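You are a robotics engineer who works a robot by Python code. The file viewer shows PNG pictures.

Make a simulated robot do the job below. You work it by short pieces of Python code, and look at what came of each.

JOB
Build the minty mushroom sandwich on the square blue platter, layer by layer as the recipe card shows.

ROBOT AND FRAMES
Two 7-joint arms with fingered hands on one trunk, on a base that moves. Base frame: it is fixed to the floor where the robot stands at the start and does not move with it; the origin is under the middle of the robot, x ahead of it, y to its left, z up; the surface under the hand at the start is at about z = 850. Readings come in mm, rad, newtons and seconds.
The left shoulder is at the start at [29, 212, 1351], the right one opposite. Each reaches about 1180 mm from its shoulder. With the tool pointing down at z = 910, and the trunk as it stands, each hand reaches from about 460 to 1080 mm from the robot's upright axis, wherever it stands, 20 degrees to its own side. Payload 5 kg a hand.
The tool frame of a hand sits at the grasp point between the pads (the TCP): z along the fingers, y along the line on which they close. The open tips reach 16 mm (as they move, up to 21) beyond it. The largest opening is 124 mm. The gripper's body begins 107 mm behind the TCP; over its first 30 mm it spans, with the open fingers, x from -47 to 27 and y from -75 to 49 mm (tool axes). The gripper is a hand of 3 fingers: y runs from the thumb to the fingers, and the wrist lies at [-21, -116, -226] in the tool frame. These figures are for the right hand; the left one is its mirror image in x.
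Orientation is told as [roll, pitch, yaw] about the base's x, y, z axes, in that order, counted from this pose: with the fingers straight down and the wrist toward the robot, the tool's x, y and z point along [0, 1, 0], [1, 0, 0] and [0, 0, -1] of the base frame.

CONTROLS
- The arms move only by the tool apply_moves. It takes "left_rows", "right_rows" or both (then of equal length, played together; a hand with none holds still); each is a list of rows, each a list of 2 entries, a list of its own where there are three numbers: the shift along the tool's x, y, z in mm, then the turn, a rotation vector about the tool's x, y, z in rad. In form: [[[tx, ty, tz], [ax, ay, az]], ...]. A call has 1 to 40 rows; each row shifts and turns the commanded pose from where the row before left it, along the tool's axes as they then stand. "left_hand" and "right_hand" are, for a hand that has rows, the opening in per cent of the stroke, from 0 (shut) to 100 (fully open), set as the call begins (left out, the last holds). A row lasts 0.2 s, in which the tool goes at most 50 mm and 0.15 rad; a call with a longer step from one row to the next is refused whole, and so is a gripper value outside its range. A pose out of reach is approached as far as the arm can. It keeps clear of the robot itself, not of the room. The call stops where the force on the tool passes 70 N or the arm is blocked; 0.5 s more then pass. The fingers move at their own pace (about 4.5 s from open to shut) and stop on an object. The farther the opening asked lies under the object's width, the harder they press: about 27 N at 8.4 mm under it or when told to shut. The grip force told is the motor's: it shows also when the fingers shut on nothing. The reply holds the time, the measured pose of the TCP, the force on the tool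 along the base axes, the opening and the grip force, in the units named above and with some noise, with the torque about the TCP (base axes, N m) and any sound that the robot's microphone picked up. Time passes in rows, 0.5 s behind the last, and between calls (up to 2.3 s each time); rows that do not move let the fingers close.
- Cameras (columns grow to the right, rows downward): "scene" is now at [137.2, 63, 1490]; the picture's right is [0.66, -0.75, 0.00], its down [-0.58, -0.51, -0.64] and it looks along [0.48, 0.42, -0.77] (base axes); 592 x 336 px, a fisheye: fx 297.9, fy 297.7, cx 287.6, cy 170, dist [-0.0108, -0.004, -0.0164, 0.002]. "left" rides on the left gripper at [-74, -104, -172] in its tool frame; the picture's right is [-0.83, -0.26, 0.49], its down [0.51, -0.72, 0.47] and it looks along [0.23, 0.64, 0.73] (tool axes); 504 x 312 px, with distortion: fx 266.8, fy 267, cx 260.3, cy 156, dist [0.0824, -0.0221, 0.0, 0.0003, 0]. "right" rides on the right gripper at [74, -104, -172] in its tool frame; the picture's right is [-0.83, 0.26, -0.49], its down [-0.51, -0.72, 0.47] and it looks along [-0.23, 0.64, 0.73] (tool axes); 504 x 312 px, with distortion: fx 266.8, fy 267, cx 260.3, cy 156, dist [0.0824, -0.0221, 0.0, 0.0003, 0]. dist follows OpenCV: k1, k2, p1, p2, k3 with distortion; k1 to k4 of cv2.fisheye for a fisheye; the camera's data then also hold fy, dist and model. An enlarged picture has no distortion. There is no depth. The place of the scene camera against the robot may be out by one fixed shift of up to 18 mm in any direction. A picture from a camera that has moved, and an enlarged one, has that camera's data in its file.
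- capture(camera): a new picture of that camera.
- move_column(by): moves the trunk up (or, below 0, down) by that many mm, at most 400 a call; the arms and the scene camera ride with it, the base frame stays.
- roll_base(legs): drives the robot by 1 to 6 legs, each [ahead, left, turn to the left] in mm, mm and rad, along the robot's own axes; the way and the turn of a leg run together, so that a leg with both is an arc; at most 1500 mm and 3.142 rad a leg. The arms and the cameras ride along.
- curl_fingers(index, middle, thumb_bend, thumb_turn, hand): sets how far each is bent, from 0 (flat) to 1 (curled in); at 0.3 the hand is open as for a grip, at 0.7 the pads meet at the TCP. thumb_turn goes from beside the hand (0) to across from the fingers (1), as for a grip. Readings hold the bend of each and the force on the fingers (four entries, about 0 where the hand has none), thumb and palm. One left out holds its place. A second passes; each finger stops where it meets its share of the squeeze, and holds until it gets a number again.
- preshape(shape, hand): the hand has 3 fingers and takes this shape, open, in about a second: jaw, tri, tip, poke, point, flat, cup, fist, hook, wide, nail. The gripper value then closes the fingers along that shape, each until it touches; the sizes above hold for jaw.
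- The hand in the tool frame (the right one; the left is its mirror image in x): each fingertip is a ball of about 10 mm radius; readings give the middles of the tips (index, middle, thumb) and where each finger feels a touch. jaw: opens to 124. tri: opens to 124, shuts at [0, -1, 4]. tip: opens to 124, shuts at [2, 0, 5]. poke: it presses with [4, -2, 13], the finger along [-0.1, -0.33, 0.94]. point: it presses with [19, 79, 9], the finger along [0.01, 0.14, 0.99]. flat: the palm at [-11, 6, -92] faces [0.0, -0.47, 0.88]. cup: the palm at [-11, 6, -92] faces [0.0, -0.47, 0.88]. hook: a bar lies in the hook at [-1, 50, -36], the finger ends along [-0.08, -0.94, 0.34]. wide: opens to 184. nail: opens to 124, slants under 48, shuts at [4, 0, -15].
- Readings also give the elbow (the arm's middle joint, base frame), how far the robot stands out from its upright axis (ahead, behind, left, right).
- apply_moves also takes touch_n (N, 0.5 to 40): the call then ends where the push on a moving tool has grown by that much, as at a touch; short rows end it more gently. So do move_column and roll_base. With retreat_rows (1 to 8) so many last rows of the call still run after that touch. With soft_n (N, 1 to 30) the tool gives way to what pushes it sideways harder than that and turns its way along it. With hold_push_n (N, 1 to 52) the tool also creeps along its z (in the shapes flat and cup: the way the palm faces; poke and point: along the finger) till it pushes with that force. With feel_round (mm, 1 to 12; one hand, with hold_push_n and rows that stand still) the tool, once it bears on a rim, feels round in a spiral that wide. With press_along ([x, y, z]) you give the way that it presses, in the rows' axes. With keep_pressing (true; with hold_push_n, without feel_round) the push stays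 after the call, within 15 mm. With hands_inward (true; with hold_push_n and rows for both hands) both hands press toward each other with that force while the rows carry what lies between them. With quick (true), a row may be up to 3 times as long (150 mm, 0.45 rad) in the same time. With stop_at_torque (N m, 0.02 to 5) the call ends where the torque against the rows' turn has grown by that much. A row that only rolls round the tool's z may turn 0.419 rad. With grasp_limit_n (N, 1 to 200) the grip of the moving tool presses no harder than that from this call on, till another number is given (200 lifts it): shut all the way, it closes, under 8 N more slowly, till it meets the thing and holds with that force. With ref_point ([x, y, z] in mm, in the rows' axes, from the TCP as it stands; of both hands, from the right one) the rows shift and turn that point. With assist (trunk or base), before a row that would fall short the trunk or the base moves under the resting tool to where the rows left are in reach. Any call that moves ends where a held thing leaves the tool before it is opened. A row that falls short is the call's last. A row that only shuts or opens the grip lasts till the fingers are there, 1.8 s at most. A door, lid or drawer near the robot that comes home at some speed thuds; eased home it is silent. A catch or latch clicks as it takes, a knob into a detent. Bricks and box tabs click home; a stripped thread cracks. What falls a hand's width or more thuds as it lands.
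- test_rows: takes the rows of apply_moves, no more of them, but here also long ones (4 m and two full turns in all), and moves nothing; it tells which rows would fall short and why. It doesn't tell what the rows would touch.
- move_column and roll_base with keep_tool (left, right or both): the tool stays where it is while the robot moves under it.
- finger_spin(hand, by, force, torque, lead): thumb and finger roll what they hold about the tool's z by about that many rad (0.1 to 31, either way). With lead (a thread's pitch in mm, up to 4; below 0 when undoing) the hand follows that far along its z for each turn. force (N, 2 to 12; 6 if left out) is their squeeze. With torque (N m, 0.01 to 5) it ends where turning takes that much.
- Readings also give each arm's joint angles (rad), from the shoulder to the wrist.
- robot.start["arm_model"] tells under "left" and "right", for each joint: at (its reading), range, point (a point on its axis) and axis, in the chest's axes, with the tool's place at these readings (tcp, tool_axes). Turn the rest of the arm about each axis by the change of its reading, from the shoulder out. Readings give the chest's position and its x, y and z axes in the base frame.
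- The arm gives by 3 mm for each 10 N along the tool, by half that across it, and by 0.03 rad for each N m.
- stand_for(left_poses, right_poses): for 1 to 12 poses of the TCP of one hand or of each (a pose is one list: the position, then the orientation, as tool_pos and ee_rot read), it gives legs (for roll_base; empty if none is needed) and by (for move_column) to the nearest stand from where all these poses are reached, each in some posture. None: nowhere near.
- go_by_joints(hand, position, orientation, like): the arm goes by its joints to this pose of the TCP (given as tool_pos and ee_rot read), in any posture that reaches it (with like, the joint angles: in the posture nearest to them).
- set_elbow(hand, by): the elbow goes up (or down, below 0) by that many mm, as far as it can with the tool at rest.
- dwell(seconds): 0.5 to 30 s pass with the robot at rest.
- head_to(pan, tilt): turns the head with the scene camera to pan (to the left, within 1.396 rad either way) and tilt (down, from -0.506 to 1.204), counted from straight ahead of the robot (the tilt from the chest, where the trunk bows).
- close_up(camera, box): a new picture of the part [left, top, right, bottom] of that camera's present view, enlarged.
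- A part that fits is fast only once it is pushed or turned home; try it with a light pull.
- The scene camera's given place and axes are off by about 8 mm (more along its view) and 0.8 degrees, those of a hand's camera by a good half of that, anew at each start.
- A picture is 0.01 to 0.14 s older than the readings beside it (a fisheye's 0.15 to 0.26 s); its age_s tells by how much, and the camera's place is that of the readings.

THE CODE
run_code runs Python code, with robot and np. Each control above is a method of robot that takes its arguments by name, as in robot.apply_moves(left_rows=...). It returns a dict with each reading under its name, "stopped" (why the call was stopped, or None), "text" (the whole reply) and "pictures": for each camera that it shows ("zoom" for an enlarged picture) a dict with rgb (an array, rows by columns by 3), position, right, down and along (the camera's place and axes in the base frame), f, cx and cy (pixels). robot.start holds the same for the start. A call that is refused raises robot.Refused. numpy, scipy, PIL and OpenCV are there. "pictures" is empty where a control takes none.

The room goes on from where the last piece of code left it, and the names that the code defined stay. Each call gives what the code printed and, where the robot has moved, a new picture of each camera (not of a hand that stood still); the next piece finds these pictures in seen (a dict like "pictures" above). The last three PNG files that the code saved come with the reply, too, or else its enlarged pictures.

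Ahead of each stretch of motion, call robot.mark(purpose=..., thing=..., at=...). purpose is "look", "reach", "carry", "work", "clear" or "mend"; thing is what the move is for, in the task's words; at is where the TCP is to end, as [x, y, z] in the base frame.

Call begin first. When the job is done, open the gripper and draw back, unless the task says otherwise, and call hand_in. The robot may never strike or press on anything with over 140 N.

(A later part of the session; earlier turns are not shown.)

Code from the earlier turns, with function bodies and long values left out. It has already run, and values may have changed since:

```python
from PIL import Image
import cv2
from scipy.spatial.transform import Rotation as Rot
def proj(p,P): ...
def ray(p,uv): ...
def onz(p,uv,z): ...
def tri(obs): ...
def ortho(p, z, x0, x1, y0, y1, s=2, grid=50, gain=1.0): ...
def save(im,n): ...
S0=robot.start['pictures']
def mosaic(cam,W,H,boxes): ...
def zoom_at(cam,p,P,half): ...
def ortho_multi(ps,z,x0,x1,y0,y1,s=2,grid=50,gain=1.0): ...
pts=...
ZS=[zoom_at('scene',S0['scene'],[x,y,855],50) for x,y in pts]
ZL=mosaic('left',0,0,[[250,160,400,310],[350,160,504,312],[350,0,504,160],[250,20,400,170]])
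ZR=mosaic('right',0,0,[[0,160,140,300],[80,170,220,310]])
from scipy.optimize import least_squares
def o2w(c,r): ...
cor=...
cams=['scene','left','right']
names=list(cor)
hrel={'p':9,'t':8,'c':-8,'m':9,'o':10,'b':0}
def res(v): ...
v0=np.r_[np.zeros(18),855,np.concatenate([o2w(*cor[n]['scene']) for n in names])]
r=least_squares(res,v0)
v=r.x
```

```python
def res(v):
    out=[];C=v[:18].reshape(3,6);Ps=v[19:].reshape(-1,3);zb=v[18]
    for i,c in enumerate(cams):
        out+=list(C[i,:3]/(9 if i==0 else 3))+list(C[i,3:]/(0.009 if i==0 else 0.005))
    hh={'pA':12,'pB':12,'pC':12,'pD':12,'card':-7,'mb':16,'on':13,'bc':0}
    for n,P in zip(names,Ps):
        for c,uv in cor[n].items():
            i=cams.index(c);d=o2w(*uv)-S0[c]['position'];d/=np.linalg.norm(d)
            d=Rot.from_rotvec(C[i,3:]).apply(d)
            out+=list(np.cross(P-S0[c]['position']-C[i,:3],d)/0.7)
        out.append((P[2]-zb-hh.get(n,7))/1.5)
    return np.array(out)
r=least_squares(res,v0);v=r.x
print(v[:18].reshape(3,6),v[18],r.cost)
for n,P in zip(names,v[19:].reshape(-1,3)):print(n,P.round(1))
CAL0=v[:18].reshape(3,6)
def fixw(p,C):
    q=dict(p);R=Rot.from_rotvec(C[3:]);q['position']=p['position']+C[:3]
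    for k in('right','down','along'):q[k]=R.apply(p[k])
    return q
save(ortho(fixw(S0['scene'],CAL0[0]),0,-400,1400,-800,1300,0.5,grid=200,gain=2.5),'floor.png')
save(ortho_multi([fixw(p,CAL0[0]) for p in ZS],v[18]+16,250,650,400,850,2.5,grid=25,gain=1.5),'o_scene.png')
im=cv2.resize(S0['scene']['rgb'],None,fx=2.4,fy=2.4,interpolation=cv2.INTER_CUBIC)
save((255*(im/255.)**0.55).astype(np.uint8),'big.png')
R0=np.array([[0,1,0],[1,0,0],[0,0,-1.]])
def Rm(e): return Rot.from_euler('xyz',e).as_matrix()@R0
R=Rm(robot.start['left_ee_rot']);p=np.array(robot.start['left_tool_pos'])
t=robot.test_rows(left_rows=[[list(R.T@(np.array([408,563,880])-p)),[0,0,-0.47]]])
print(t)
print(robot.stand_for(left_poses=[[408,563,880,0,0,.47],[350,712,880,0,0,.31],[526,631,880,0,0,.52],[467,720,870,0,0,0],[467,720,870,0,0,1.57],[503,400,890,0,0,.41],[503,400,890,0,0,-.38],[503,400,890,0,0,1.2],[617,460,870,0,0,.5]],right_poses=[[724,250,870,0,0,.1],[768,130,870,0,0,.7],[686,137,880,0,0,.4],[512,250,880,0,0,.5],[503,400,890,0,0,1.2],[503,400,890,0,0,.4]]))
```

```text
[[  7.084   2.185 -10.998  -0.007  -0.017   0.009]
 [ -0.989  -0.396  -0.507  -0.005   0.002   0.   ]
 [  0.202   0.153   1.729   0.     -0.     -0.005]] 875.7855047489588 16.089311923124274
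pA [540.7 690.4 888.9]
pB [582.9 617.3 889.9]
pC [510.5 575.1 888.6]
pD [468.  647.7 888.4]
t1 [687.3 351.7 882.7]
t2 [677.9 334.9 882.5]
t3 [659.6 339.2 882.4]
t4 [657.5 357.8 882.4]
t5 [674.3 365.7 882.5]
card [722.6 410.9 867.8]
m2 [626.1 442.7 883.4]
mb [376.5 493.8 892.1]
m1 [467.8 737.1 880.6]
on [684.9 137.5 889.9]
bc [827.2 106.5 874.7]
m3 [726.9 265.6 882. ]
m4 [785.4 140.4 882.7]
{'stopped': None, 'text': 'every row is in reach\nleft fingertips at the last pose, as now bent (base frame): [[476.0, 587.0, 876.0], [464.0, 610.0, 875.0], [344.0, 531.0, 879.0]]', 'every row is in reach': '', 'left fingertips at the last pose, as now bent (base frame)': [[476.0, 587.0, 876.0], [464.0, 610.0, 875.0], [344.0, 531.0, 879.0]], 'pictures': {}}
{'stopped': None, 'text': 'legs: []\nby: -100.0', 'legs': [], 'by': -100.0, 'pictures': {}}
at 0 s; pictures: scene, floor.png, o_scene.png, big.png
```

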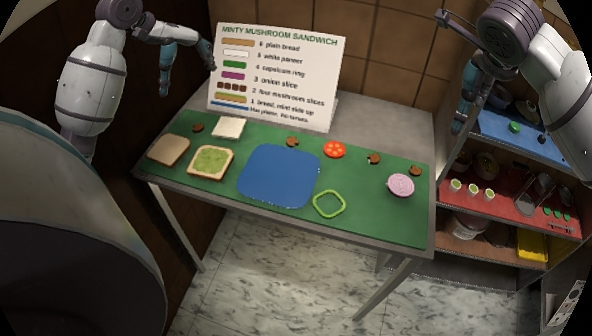

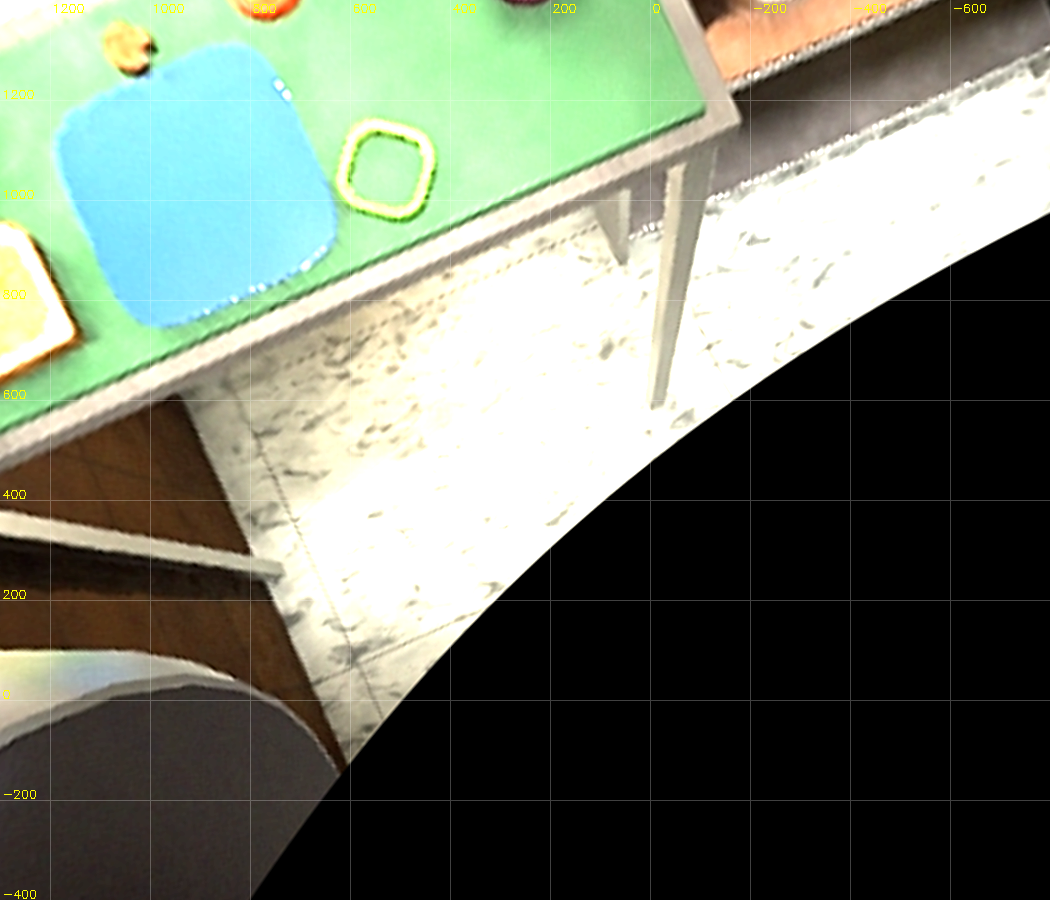

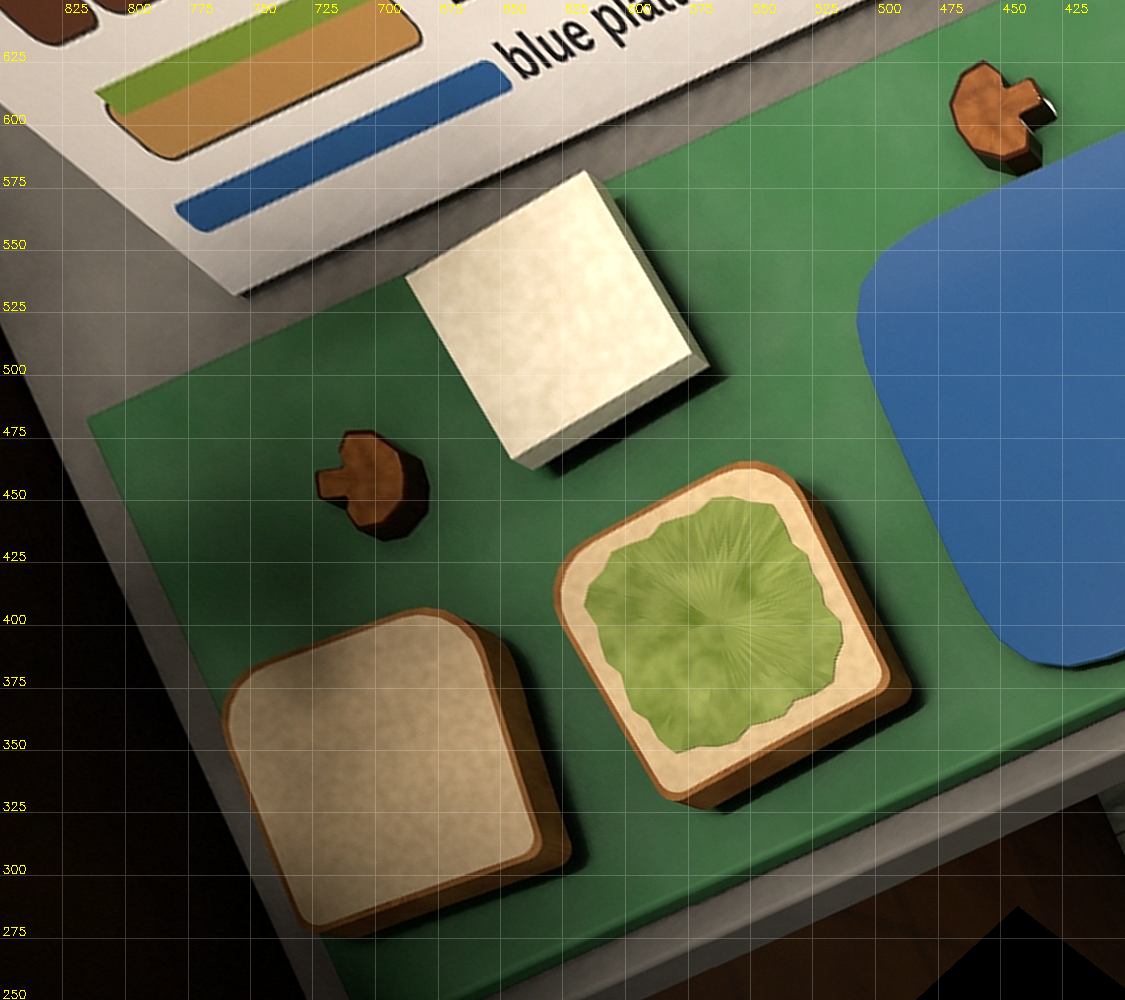

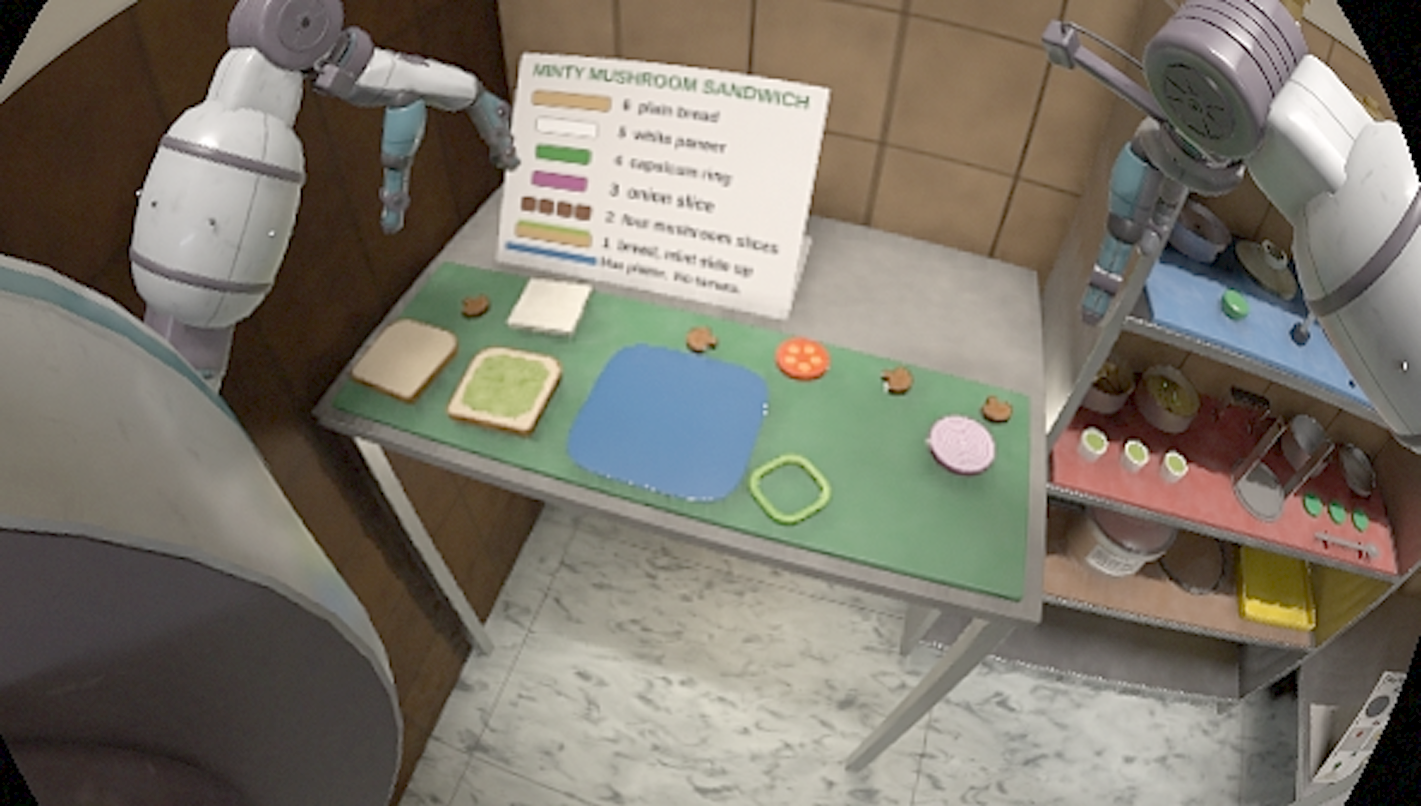

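```python
LAST=dict(robot.start); LOG=[]
def upd(r):
    LAST.update({k:v for k,v in r.items() if k!='pictures'}); return r
def pose(h): return np.array(LAST[h+'_tool_pos'],float),Rm(LAST[h+'_ee_rot'])
def show(h,r=None):
    r=r or LAST
    print('t',r.get('t'),'stopped',r.get('stopped'),{k.replace(h+'_',''):r[k] for k in r if k.startswith(h+'_')}, [ (k,r[k]) for k in r if 'sound' in k or 'heard' in k])
    e=r.get(h+'_elbow')
    if e is not None and h=='left': print('  elbow w',round(-e[0]*0.391+e[1]*0.9205))
def curve(pts,rad):
    pts=[np.array(p,float) for p in pts];out=[pts[0]]
    for i in range(1,len(pts)-1):
        a,b,c=pts[i-1:i+2];la=np.linalg.norm(b-a);lc=np.linalg.norm(c-b)
        ra=min(rad,la*(0.5 if i>1 else 0.65));rc=min(rad,lc*(0.5 if i<len(pts)-2 else 0.65))
        s=b+(a-b)*ra/max(la,1e-9);e=b+(c-b)*rc/max(lc,1e-9)
        for t in np.linspace(0,1,20): out.append((1-t)**2*s+2*t*(1-t)*b+t*t*e)
    out.append(pts[-1]);out=np.array(out)
    s=np.r_[0,np.cumsum(np.linalg.norm(np.diff(out,axis=0),axis=1))]
    return out,s
def plan(h,wps,rot=None,v=38,w=0.12,rad=60,n=None,turn=(0,1),start=None,nmin=2):
    p0,Ra=start or pose(h);Rb=Ra if rot is None else Rm(rot)
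    C,s=curve([p0]+list(wps),rad);L=s[-1];rv=Rot.from_matrix(Rb@Ra.T).as_rotvec()
    def make(n):
        t=(np.arange(n)+0.5)/n;k=min(0.5,3.0/n)
        sp=np.minimum(1,np.minimum(t/k,(1-t)/k));sp=np.sin(sp*np.pi/2);u=np.r_[0,np.cumsum(sp)]/sp.sum()
        P=np.stack([np.interp(u*L,s,C[:,i]) for i in range(3)],1)
        f=np.clip((u-turn[0])/(turn[1]-turn[0]),0,1)
        if turn!=(0,1): f=0.5*f+0.5*(3*f*f-2*f**3)
        Rs=[Rot.from_rotvec(rv*x).as_matrix()@Ra for x in f]
        return [[[float(x) for x in Rs[i].T@(P[i+1]-P[i])],[float(x) for x in Rot.from_matrix(Rs[i].T@Rs[i+1]).as_rotvec()]] for i in range(n)]
    if n: return make(n)
    for n in range(nmin,41):
        rows=make(n)
        if max(np.linalg.norm(r[0]) for r in rows)<=v and max(np.linalg.norm(r[1]) for r in rows)<=w: break
    return rows
def run(h,rows,grip=None,test=True,**kw):
    if test:
        t=robot.test_rows(**{h+'_rows':rows})
        if 'every row is in reach' not in t['text']:
            print(t['text']); raise RuntimeError('out of reach')
    a={h+'_rows':rows}
    if grip is not None:a[h+'_hand']=float(grip)
    r=upd(robot.apply_moves(**a,**kw));LOG.append(r);show(h,r);return r
ZERO=[[0,0,0],[0,0,0]]
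robot.mark(purpose='reach',thing='bread with mint side up',at=[399,562,893])
r=run('left',plan('left',[[399,562,1010],[399,562,955]],[0,0,np.radians(28.5)],rad=90))
print(r['text']); print(r['pictures'].keys())
```

```text
t 1.9 stopped None {'tool_pos': [398.4, 563.6, 954.9], 'ee_rot': [0.0, 0.0, 0.501], 'force': [1.3, 0.4, -0.5], 'ft_torque': [0.01, 0.01, 0.0], 'gripper_width': 123.5, 'grasp_force': 0.1, 'shape': 'jaw', 'bend': [0.3, 0.3, 0.3, 0.97], 'finger forces': [0.0, 0.1, 0.0, 0.0, 0.0, 0.0], 'fingertips': [[-9.3, 70.4, 4.4], [15.6, 71.0, 4.8], [0.5, -72.1, 1.8]], 'joint angles': [-0.058, 0.419, 0.702, 2.302, 0.482, -1.599, 0.23], 'elbow': [-69.2, 428.2, 935.4]} []
  elbow w 421
t: 1.9
left_tool_pos: [398.4, 563.6, 954.9]
left_ee_rot: [0.0, 0.0, 0.501]
left_force: [1.3, 0.4, -0.5]
left_ft_torque: [0.01, 0.01, 0.0]
left_gripper_width: 123.5
left_grasp_force: 0.1
left_shape: jaw
left_bend: [0.3, 0.3, 0.3, 0.97]
left_finger forces: [0.0, 0.1, 0.0, 0.0, 0.0, 0.0]
left_fingertips: [[-9.3, 70.4, 4.4], [15.6, 71.0, 4.8], [0.5, -72.1, 1.8]]
left_joint angles: [-0.058, 0.419, 0.702, 2.302, 0.482, -1.599, 0.23]
left_elbow: [-69.2, 428.2, 935.4]
right_tool_pos: [690.3, 77.2, 1169.8]
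right_ee_rot: [0.001, 0.001, 0.001]
right_force: [0.2, -0.2, 0.0]
right_ft_torque: [-0.02, -0.01, 0.0]
right_gripper_width: 123.8
right_grasp_force: 0.0
right_shape: jaw
right_bend: [0.3, 0.3, 0.3, 0.97]
right_finger forces: [0.0, 0.0, 0.0, 0.0, 0.0, 0.0]
right_fingertips: [[8.6, 70.6, 4.0], [-16.0, 71.3, 4.2], [-0.3, -72.2, 2.4]]
right_joint angles: [1.658, 0.398, -1.307, 1.857, 0.855, -1.677, 1.321]
right_elbow: [478.5, -363.7, 1293.2]
left joints allow a turn about the tool's z of: [4.014, -4.363]
trunk travel left (down, up): [-534.0, 29.0]
robot x, y, heading: [-2.8, -2.6, 0.002]
stands out: [785.0, 260.0, 633.0, 444.0]
chest position: [8.6, -0.8, 1356.2]
chest axes: [[0.9728, 0.0, -0.2316], [0.0, 1.0, 0.0], [0.2316, 0.0, 0.9728]]
head pan, tilt: [0.726, 0.88]
dict_keys([])
at 2 s; pictures: scene, left
```

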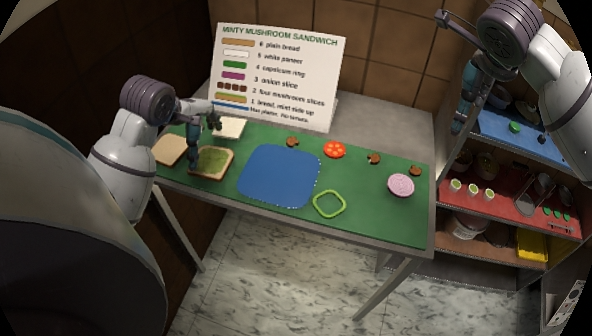

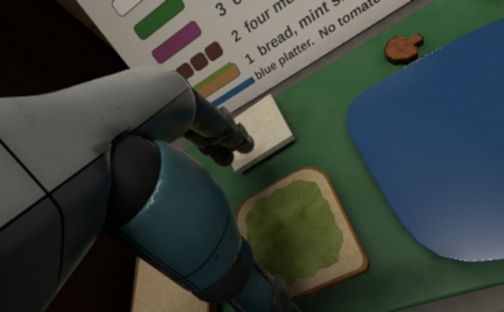

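```python
L1=seen['left'];S1=seen['scene'];print({a:b for a,b in L1.items() if a!='rgb'})
def tips(h):
    p,R=pose(h);return p+np.array(LAST[h+'_fingertips'])@R.T
def gam(im,g=0.6): return (255*(im/255.)**g).astype(np.uint8)
def draw_tips(p,h,sc=2,g=0.6,T=None):
    im=cv2.resize(gam(p['rgb'],g),None,fx=sc,fy=sc,interpolation=cv2.INTER_CUBIC)
    for t in (tips(h) if T is None else T):
        uv=(proj(p,t)+0.5)*sc-0.5;d=(t-p['position'])@p['along']
        cv2.circle(im,tuple(int(x) for x in uv),int(10*p['f']/d*sc),(255,255,0),1);cv2.circle(im,tuple(int(x) for x in uv),2,(255,0,0),-1)
    return im
ZL1=mosaic('left',0,0,[[180,70,320,210],[240,160,390,310],[340,0,460,120],[350,130,504,290],[180,170,320,310]])
T1=tips('left');P1=pose('left')
save(draw_tips(ZL1[0],'left'),'a.png');save(draw_tips(ZL1[1],'left'),'b.png')
save(ortho_multi(ZL1,890,250,700,350,800,2.5,grid=25,gain=1.8),'c.png')
```

```text
{'position': array([ 342.6,  448.6, 1126.2]), 'right': array([ 0.171, -0.854, -0.492]), 'down': array([-0.877,  0.097, -0.471]), 'along': array([ 0.45 ,  0.512, -0.732]), 'f': 266.8, 'cx': 260.3, 'cy': 156.0, 'fy': 267.0, 'dist': array([ 0.082, -0.022,  0.   ,  0.   ,  0.   ]), 'model': 'radial', 'age_s': 0.037}
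at 2 s; pictures: a.png, b.png, c.png
```

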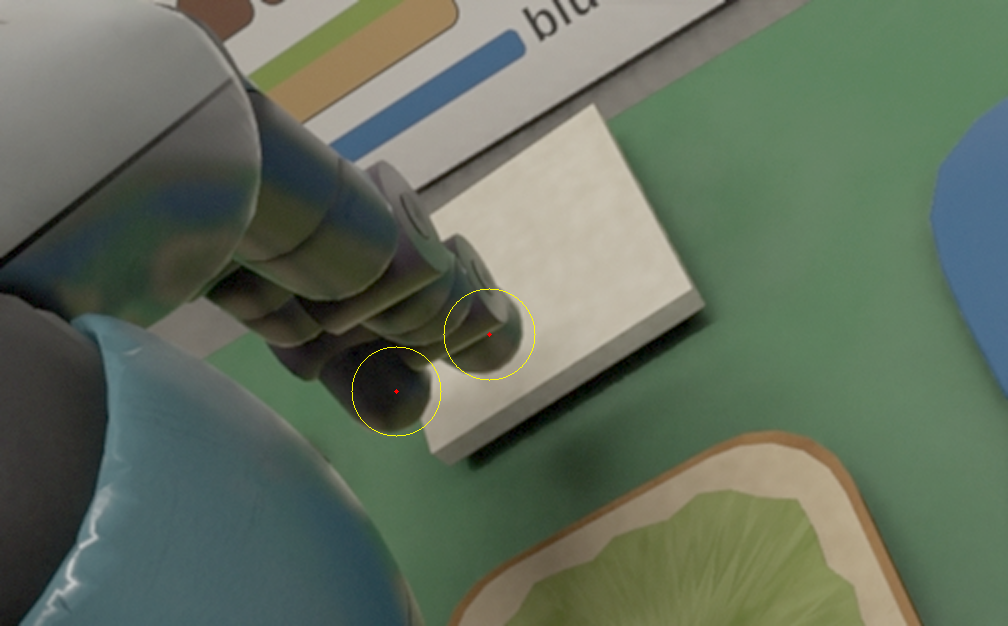

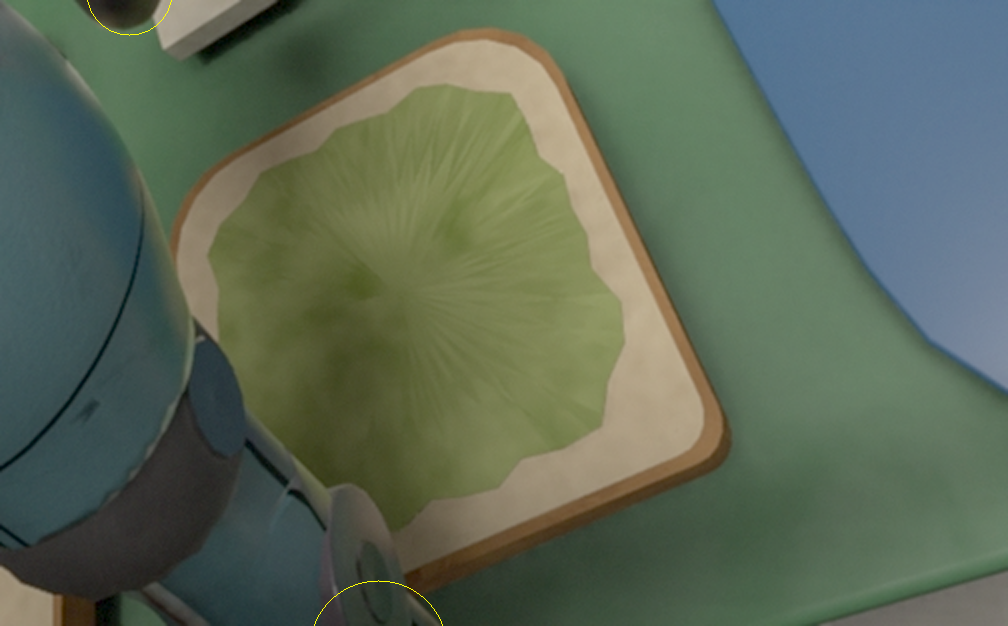

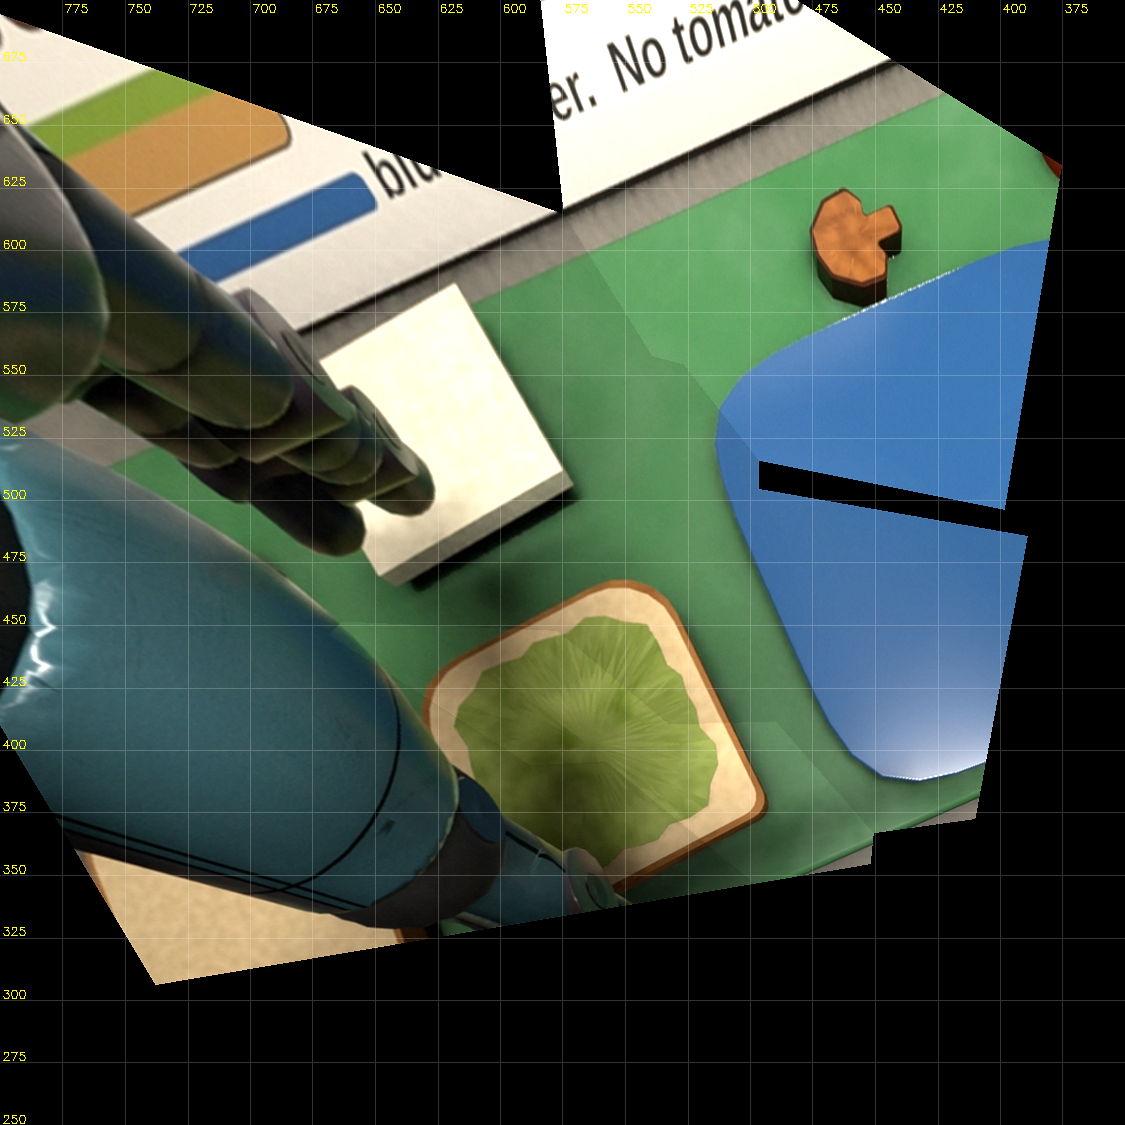

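```python
save(ortho_multi(ZL,890,250,700,350,800,2.5,grid=25,gain=1.5),'d.png')
ZS1=zoom_at('scene',S1,[400,563,945],40)
save(draw_tips(fixw(ZS1,CAL0[0]),'left'),'e.png')
```

```text
at 2 s; pictures: d.png, e.png
```

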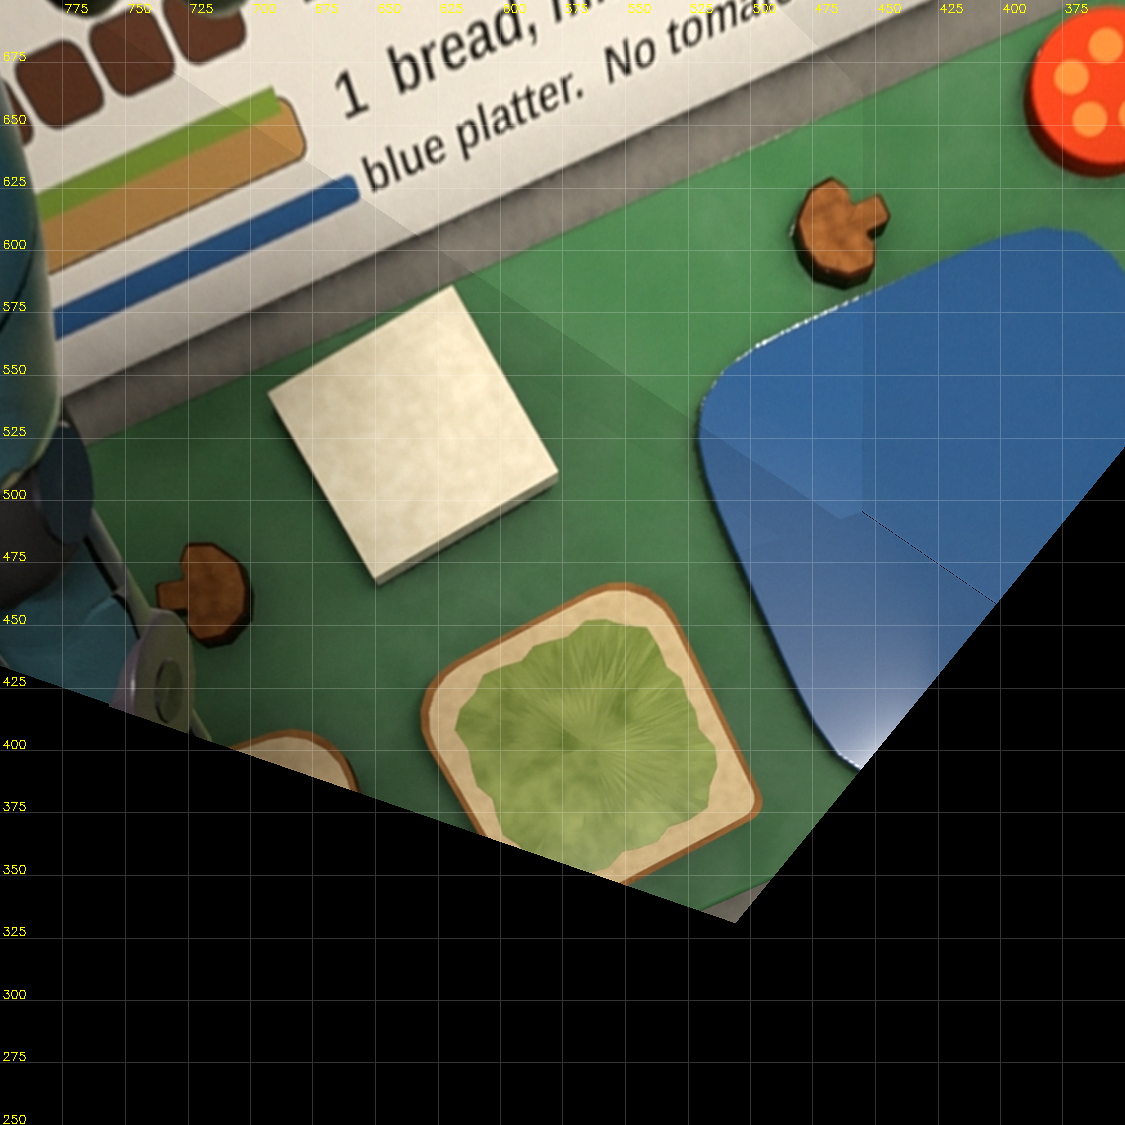

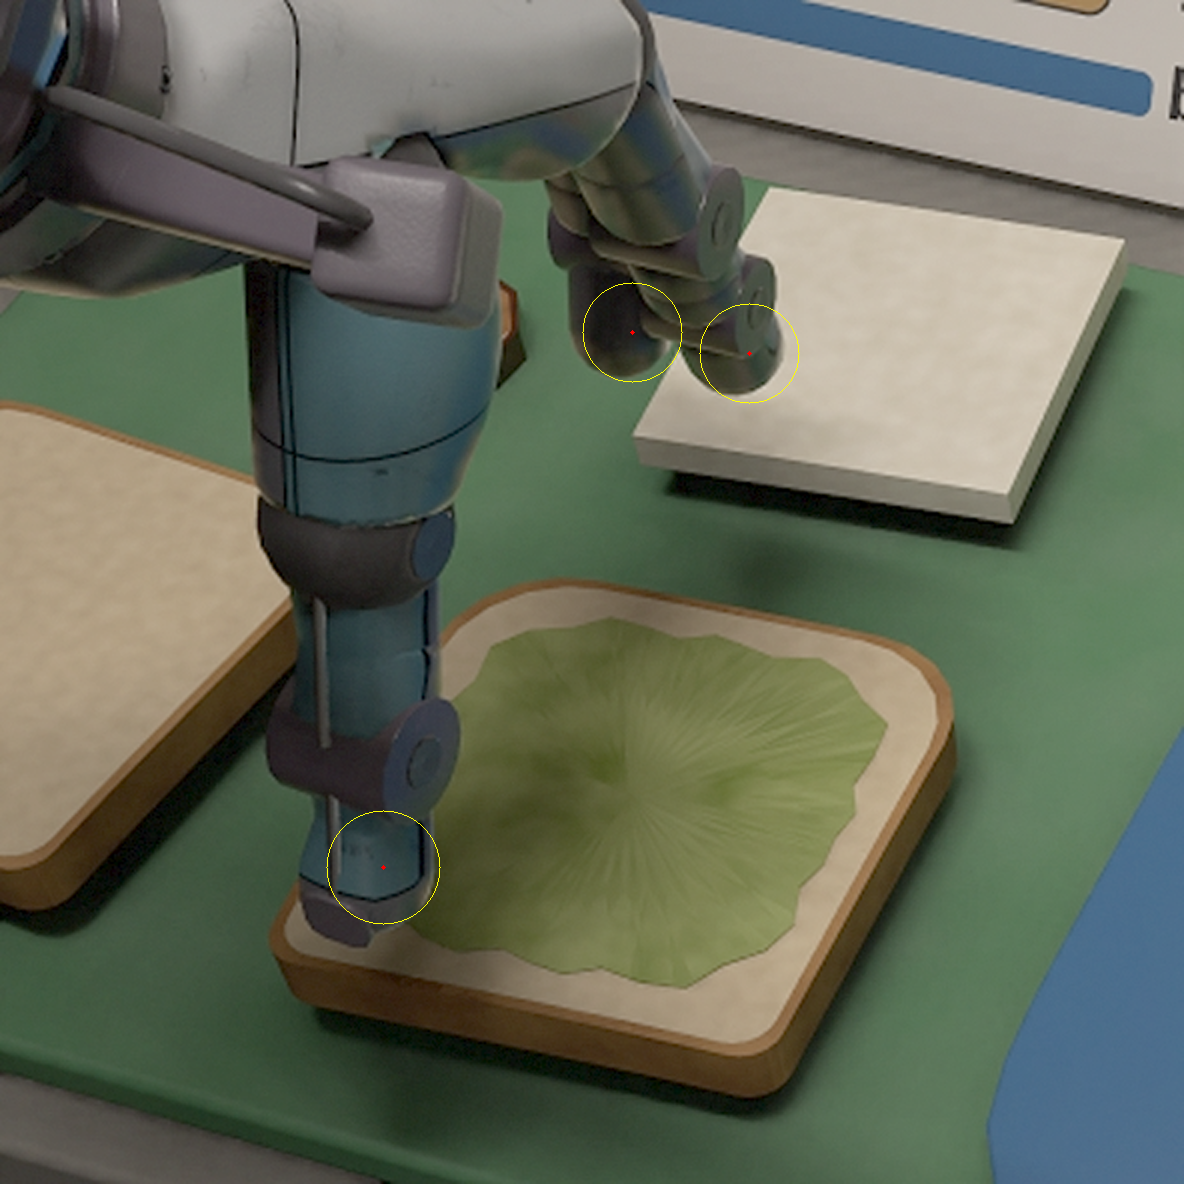

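```python
robot.mark(purpose='reach',thing='bread with mint side up',at=[401,562.5,889])
r=run('left',plan('left',[[401.2,562.5,889]],[0,0,np.radians(27.3)],v=16))
r=run('left',[ZERO],grip=0,grasp_limit_n=6,test=False)
```

```text
t 3.8 stopped None {'tool_pos': [401.7, 560.9, 889.3], 'ee_rot': [0.001, 0.003, 0.474], 'force': [0.3, 0.0, 0.2], 'ft_torque': [0.01, -0.02, 0.03], 'gripper_width': 123.5, 'grasp_force': 0.1, 'shape': 'jaw', 'bend': [0.3, 0.3, 0.3, 0.97], 'finger forces': [0.1, 0.1, 0.0, 0.0, 0.0, 0.0], 'fingertips': [[-9.3, 70.4, 4.4], [15.6, 71.0, 4.8], [0.5, -72.1, 1.8]], 'joint angles': [-0.103, 0.361, 0.651, 2.224, 0.442, -1.447, 0.175], 'elbow': [-91.4, 401.0, 924.8]} []
  elbow w 405
t 8.5 stopped None {'tool_pos': [401.4, 561.7, 889.9], 'ee_rot': [-0.001, 0.003, 0.476], 'force': [0.8, -0.8, 1.0], 'mean force': [0.12, 0.14, 0.83], 'ft_torque': [0.0, 0.03, -0.03], 'gripper_width': 39.4, 'grasp_force': 6.0, 'shape': 'jaw', 'bend': [0.59, 0.54, 0.59, 1.0], 'finger forces': [0.2, 0.0, 0.0, 0.0, 0.0, 0.0], 'fingertips': [[-9.1, 26.8, 4.6], [16.2, 35.1, 4.9], [0.3, -27.2, 4.3]], 'joint angles': [-0.103, 0.361, 0.651, 2.224, 0.442, -1.449, 0.176], 'elbow': [-89.0, 402.5, 925.7]} []
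  elbow w 405
at 9 s; pictures: scene, left
```

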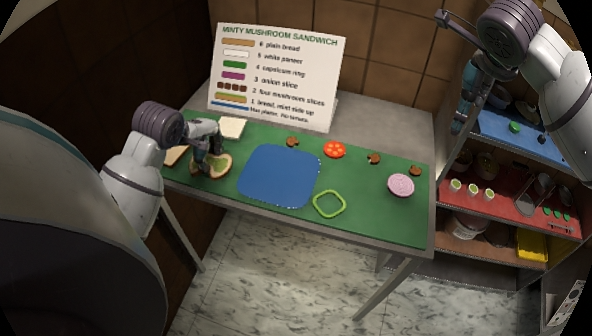

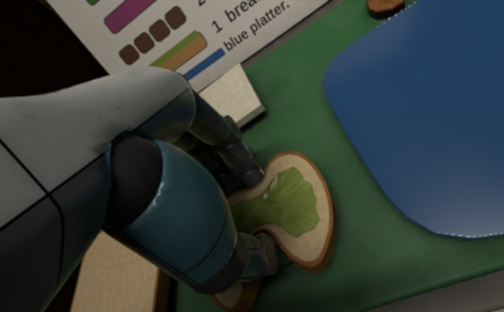

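```python
print(r['text'])
a=robot.close_up(camera='left',box=[180,130,360,310])['pictures']['zoom']
b=zoom_at('scene',seen['scene'],[400,563,900],36)
save(draw_tips(a,'left'),'a.png');save(draw_tips(fixw(b,CAL0[0]),'left'),'b.png')
```

```text
t: 8.5
left_tool_pos: [401.4, 561.7, 889.9]
left_ee_rot: [-0.001, 0.003, 0.476]
left_force: [0.8, -0.8, 1.0]
left_mean force: [0.12, 0.14, 0.83]
left_ft_torque: [0.0, 0.03, -0.03]
left_gripper_width: 39.4
left_grasp_force: 6.0
left_shape: jaw
left_bend: [0.59, 0.54, 0.59, 1.0]
left_finger forces: [0.2, 0.0, 0.0, 0.0, 0.0, 0.0]
left_fingertips: [[-9.1, 26.8, 4.6], [16.2, 35.1, 4.9], [0.3, -27.2, 4.3]]
left_joint angles: [-0.103, 0.361, 0.651, 2.224, 0.442, -1.449, 0.176]
left_elbow: [-89.0, 402.5, 925.7]
right_tool_pos: [690.1, 77.1, 1169.8]
right_ee_rot: [0.001, 0.001, 0.001]
right_force: [-0.2, -0.3, -0.2]
right_mean force: [0.03, 0.11, 0.04]
right_ft_torque: [-0.03, 0.01, -0.03]
right_gripper_width: 123.8
right_grasp_force: 0.0
right_shape: jaw
right_bend: [0.3, 0.3, 0.3, 0.97]
right_finger forces: [0.0, 0.1, 0.0, 0.1, 0.0, 0.0]
right_fingertips: [[8.6, 70.6, 4.0], [-16.0, 71.3, 4.2], [-0.3, -72.2, 2.4]]
right_joint angles: [1.658, 0.398, -1.307, 1.857, 0.855, -1.676, 1.321]
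right_elbow: [478.5, -363.7, 1293.2]
left joints allow a turn about the tool's z of: [3.84, -4.363]
trunk travel left (down, up): [-534.0, 29.0]
robot x, y, heading: [-2.8, -2.6, 0.002]
stands out: [785.0, 260.0, 623.0, 444.0]
chest position: [8.4, -1.0, 1356.2]
chest axes: [[0.9728, 0.0, -0.2316], [0.0, 1.0, 0.0002], [0.2316, -0.0002, 0.9728]]
head pan, tilt: [0.726, 0.88]
at 9 s; pictures: a.png, b.png
```

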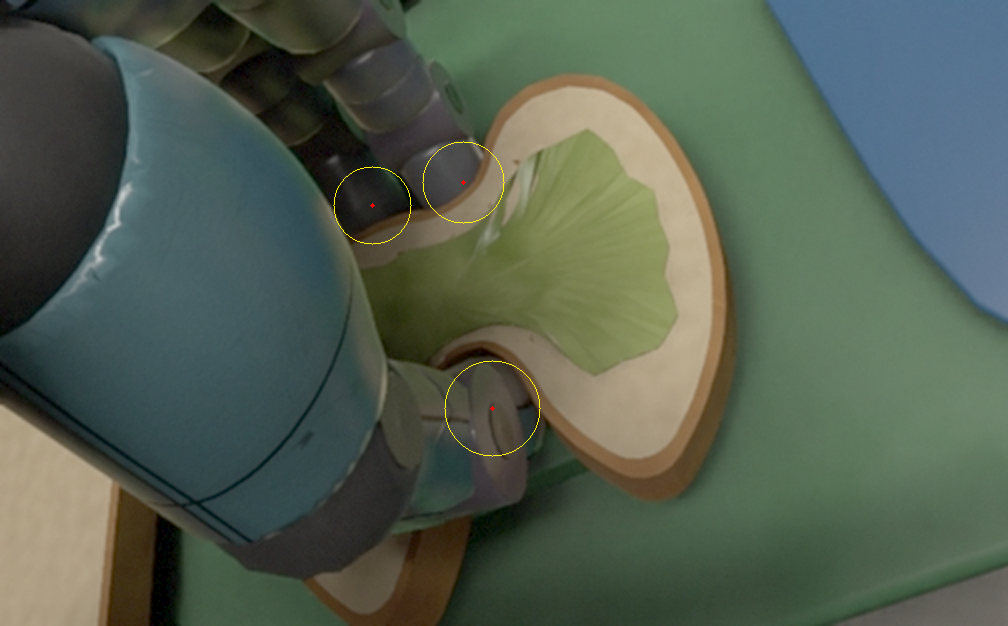

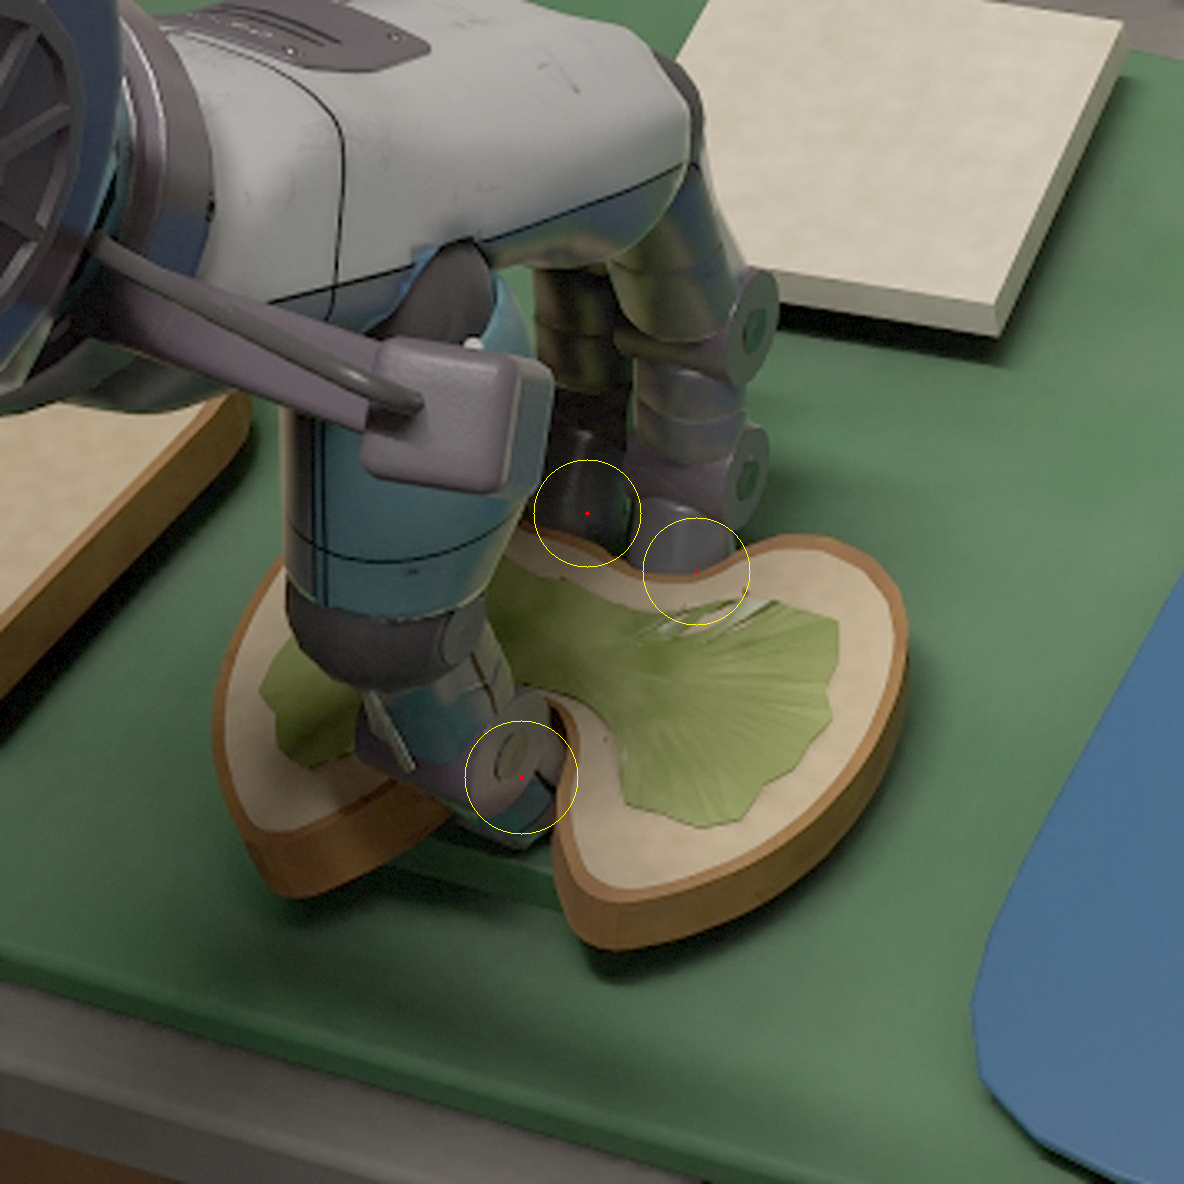

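```python
robot.mark(purpose='mend',thing='bread with mint side up',at=[401,562,890])
r=run('left',[ZERO],grip=81,test=False)
a=robot.close_up(camera='left',box=[180,130,360,310])['pictures']['zoom']
b=zoom_at('scene',seen['scene'],[400,563,900],36)
save(draw_tips(a,'left'),'a.png');save(draw_tips(fixw(b,CAL0[0]),'left'),'b.png')
```

```text
t 9.6 stopped None {'tool_pos': [401.5, 561.8, 889.4], 'ee_rot': [-0.001, 0.003, 0.474], 'force': [0.5, 0.3, -0.7], 'mean force': [-0.22, 0.01, 0.53], 'ft_torque': [0.03, 0.04, 0.0], 'gripper_width': 100.5, 'grasp_force': 0.1, 'shape': 'jaw', 'bend': [0.38, 0.38, 0.38, 0.98], 'finger forces': [0.1, 0.0, 0.0, 0.1, 0.0, 0.1], 'fingertips': [[-9.5, 60.2, 4.9], [15.8, 59.5, 4.8], [0.4, -61.9, 4.0]], 'joint angles': [-0.103, 0.361, 0.651, 2.224, 0.442, -1.447, 0.175], 'elbow': [-91.4, 401.9, 924.9]} []
  elbow w 406
at 10 s; pictures: scene, left, a.png, b.png
```

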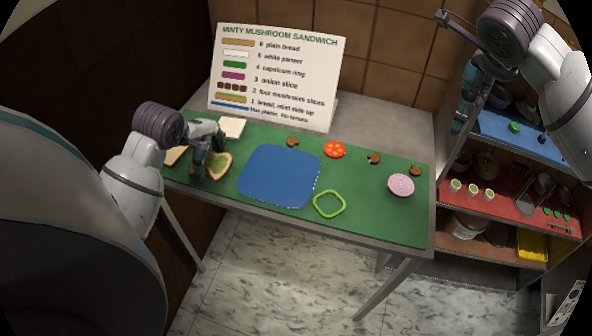

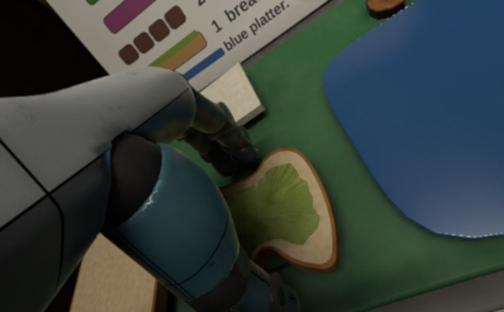

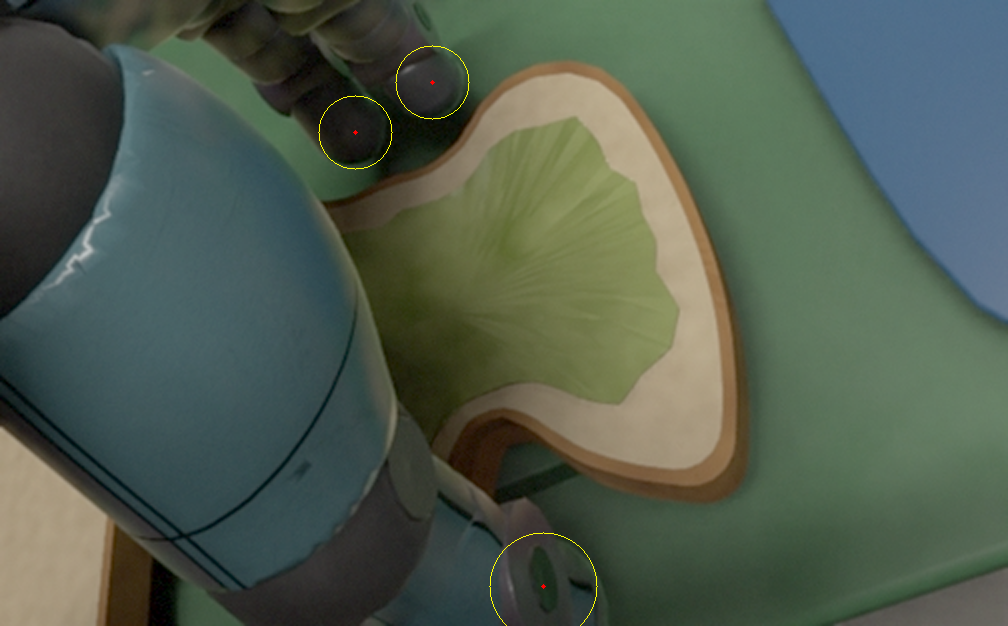

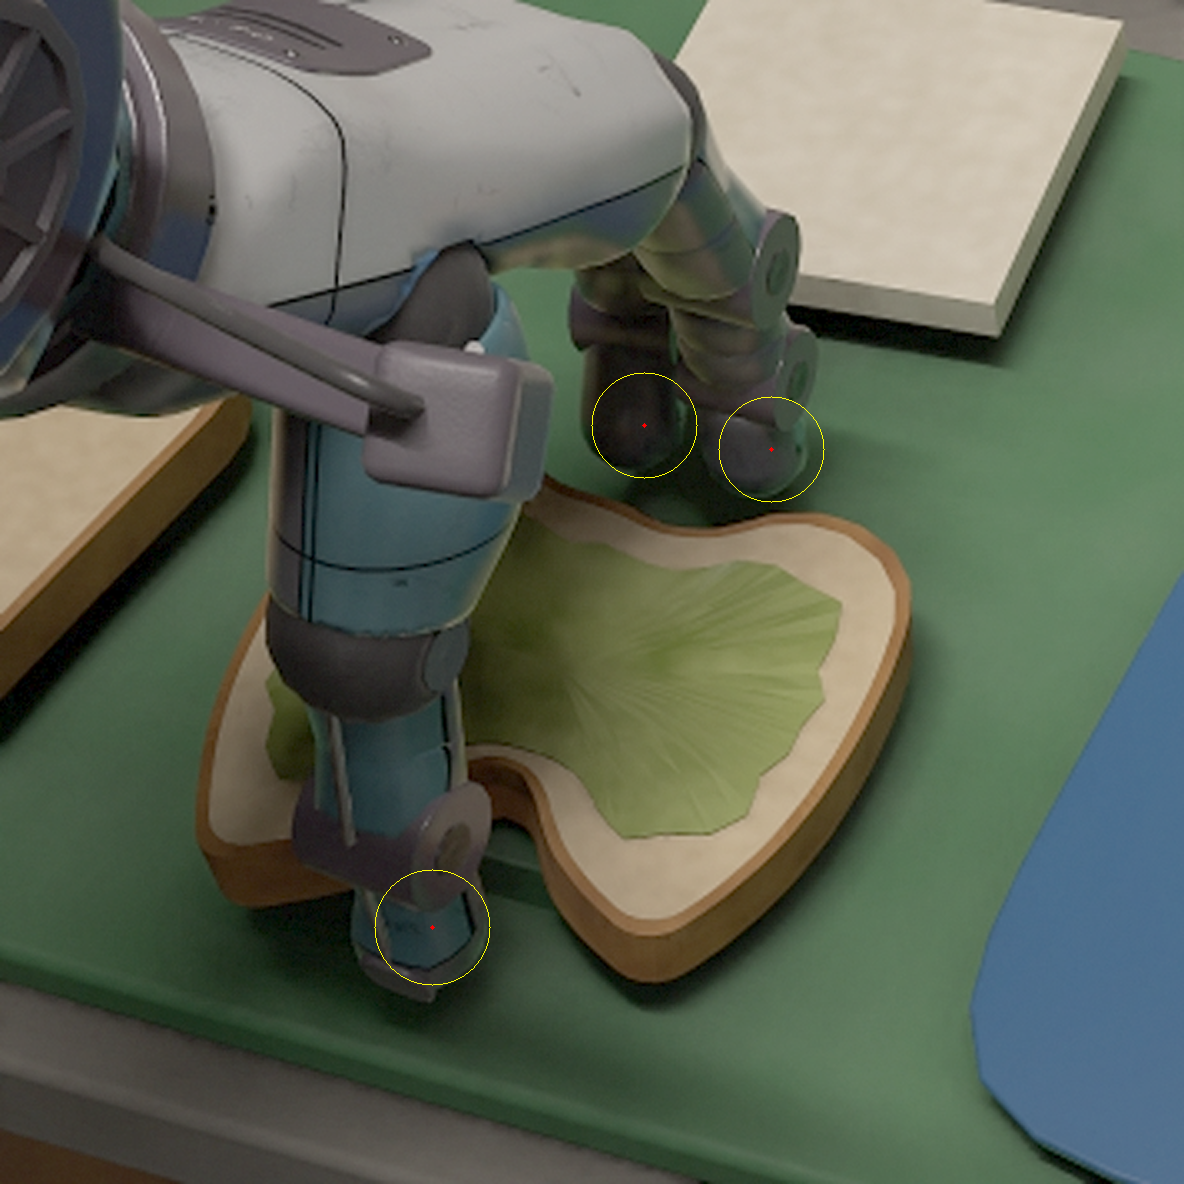

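```python
r=upd(robot.dwell(seconds=4));show('left',r)
a2=robot.close_up(camera='left',box=[180,130,360,310])['pictures']['zoom']
b2=zoom_at('scene',seen['scene'],[400,563,900],36)
save(draw_tips(a2,'left'),'a.png');save(draw_tips(fixw(b2,CAL0[0]),'left'),'b.png')
save(np.hstack([ortho_multi([q],891,320,490,480,650,4,grid=20,gain=1.8) for q in (a,a2)]),'c.png')
```

```text
t 13.6 stopped None {'tool_pos': [401.0, 561.3, 889.8], 'ee_rot': [-0.001, 0.003, 0.474], 'force': [-0.1, 0.1, 0.9], 'mean force': [0.14, 0.01, -0.1], 'ft_torque': [0.0, -0.03, 0.0], 'gripper_width': 99.3, 'grasp_force': 0.1, 'shape': 'jaw', 'bend': [0.38, 0.38, 0.38, 0.98], 'finger forces': [0.1, 0.0, 0.0, 0.0, 0.0, 0.0], 'fingertips': [[-9.5, 60.2, 4.9], [15.8, 59.5, 4.8], [0.2, -60.9, 4.1]], 'joint angles': [-0.103, 0.361, 0.651, 2.224, 0.442, -1.447, 0.175], 'elbow': [-91.4, 401.9, 924.9]} []
  elbow w 406
at 14 s; pictures: scene, a.png, b.png, c.png
```

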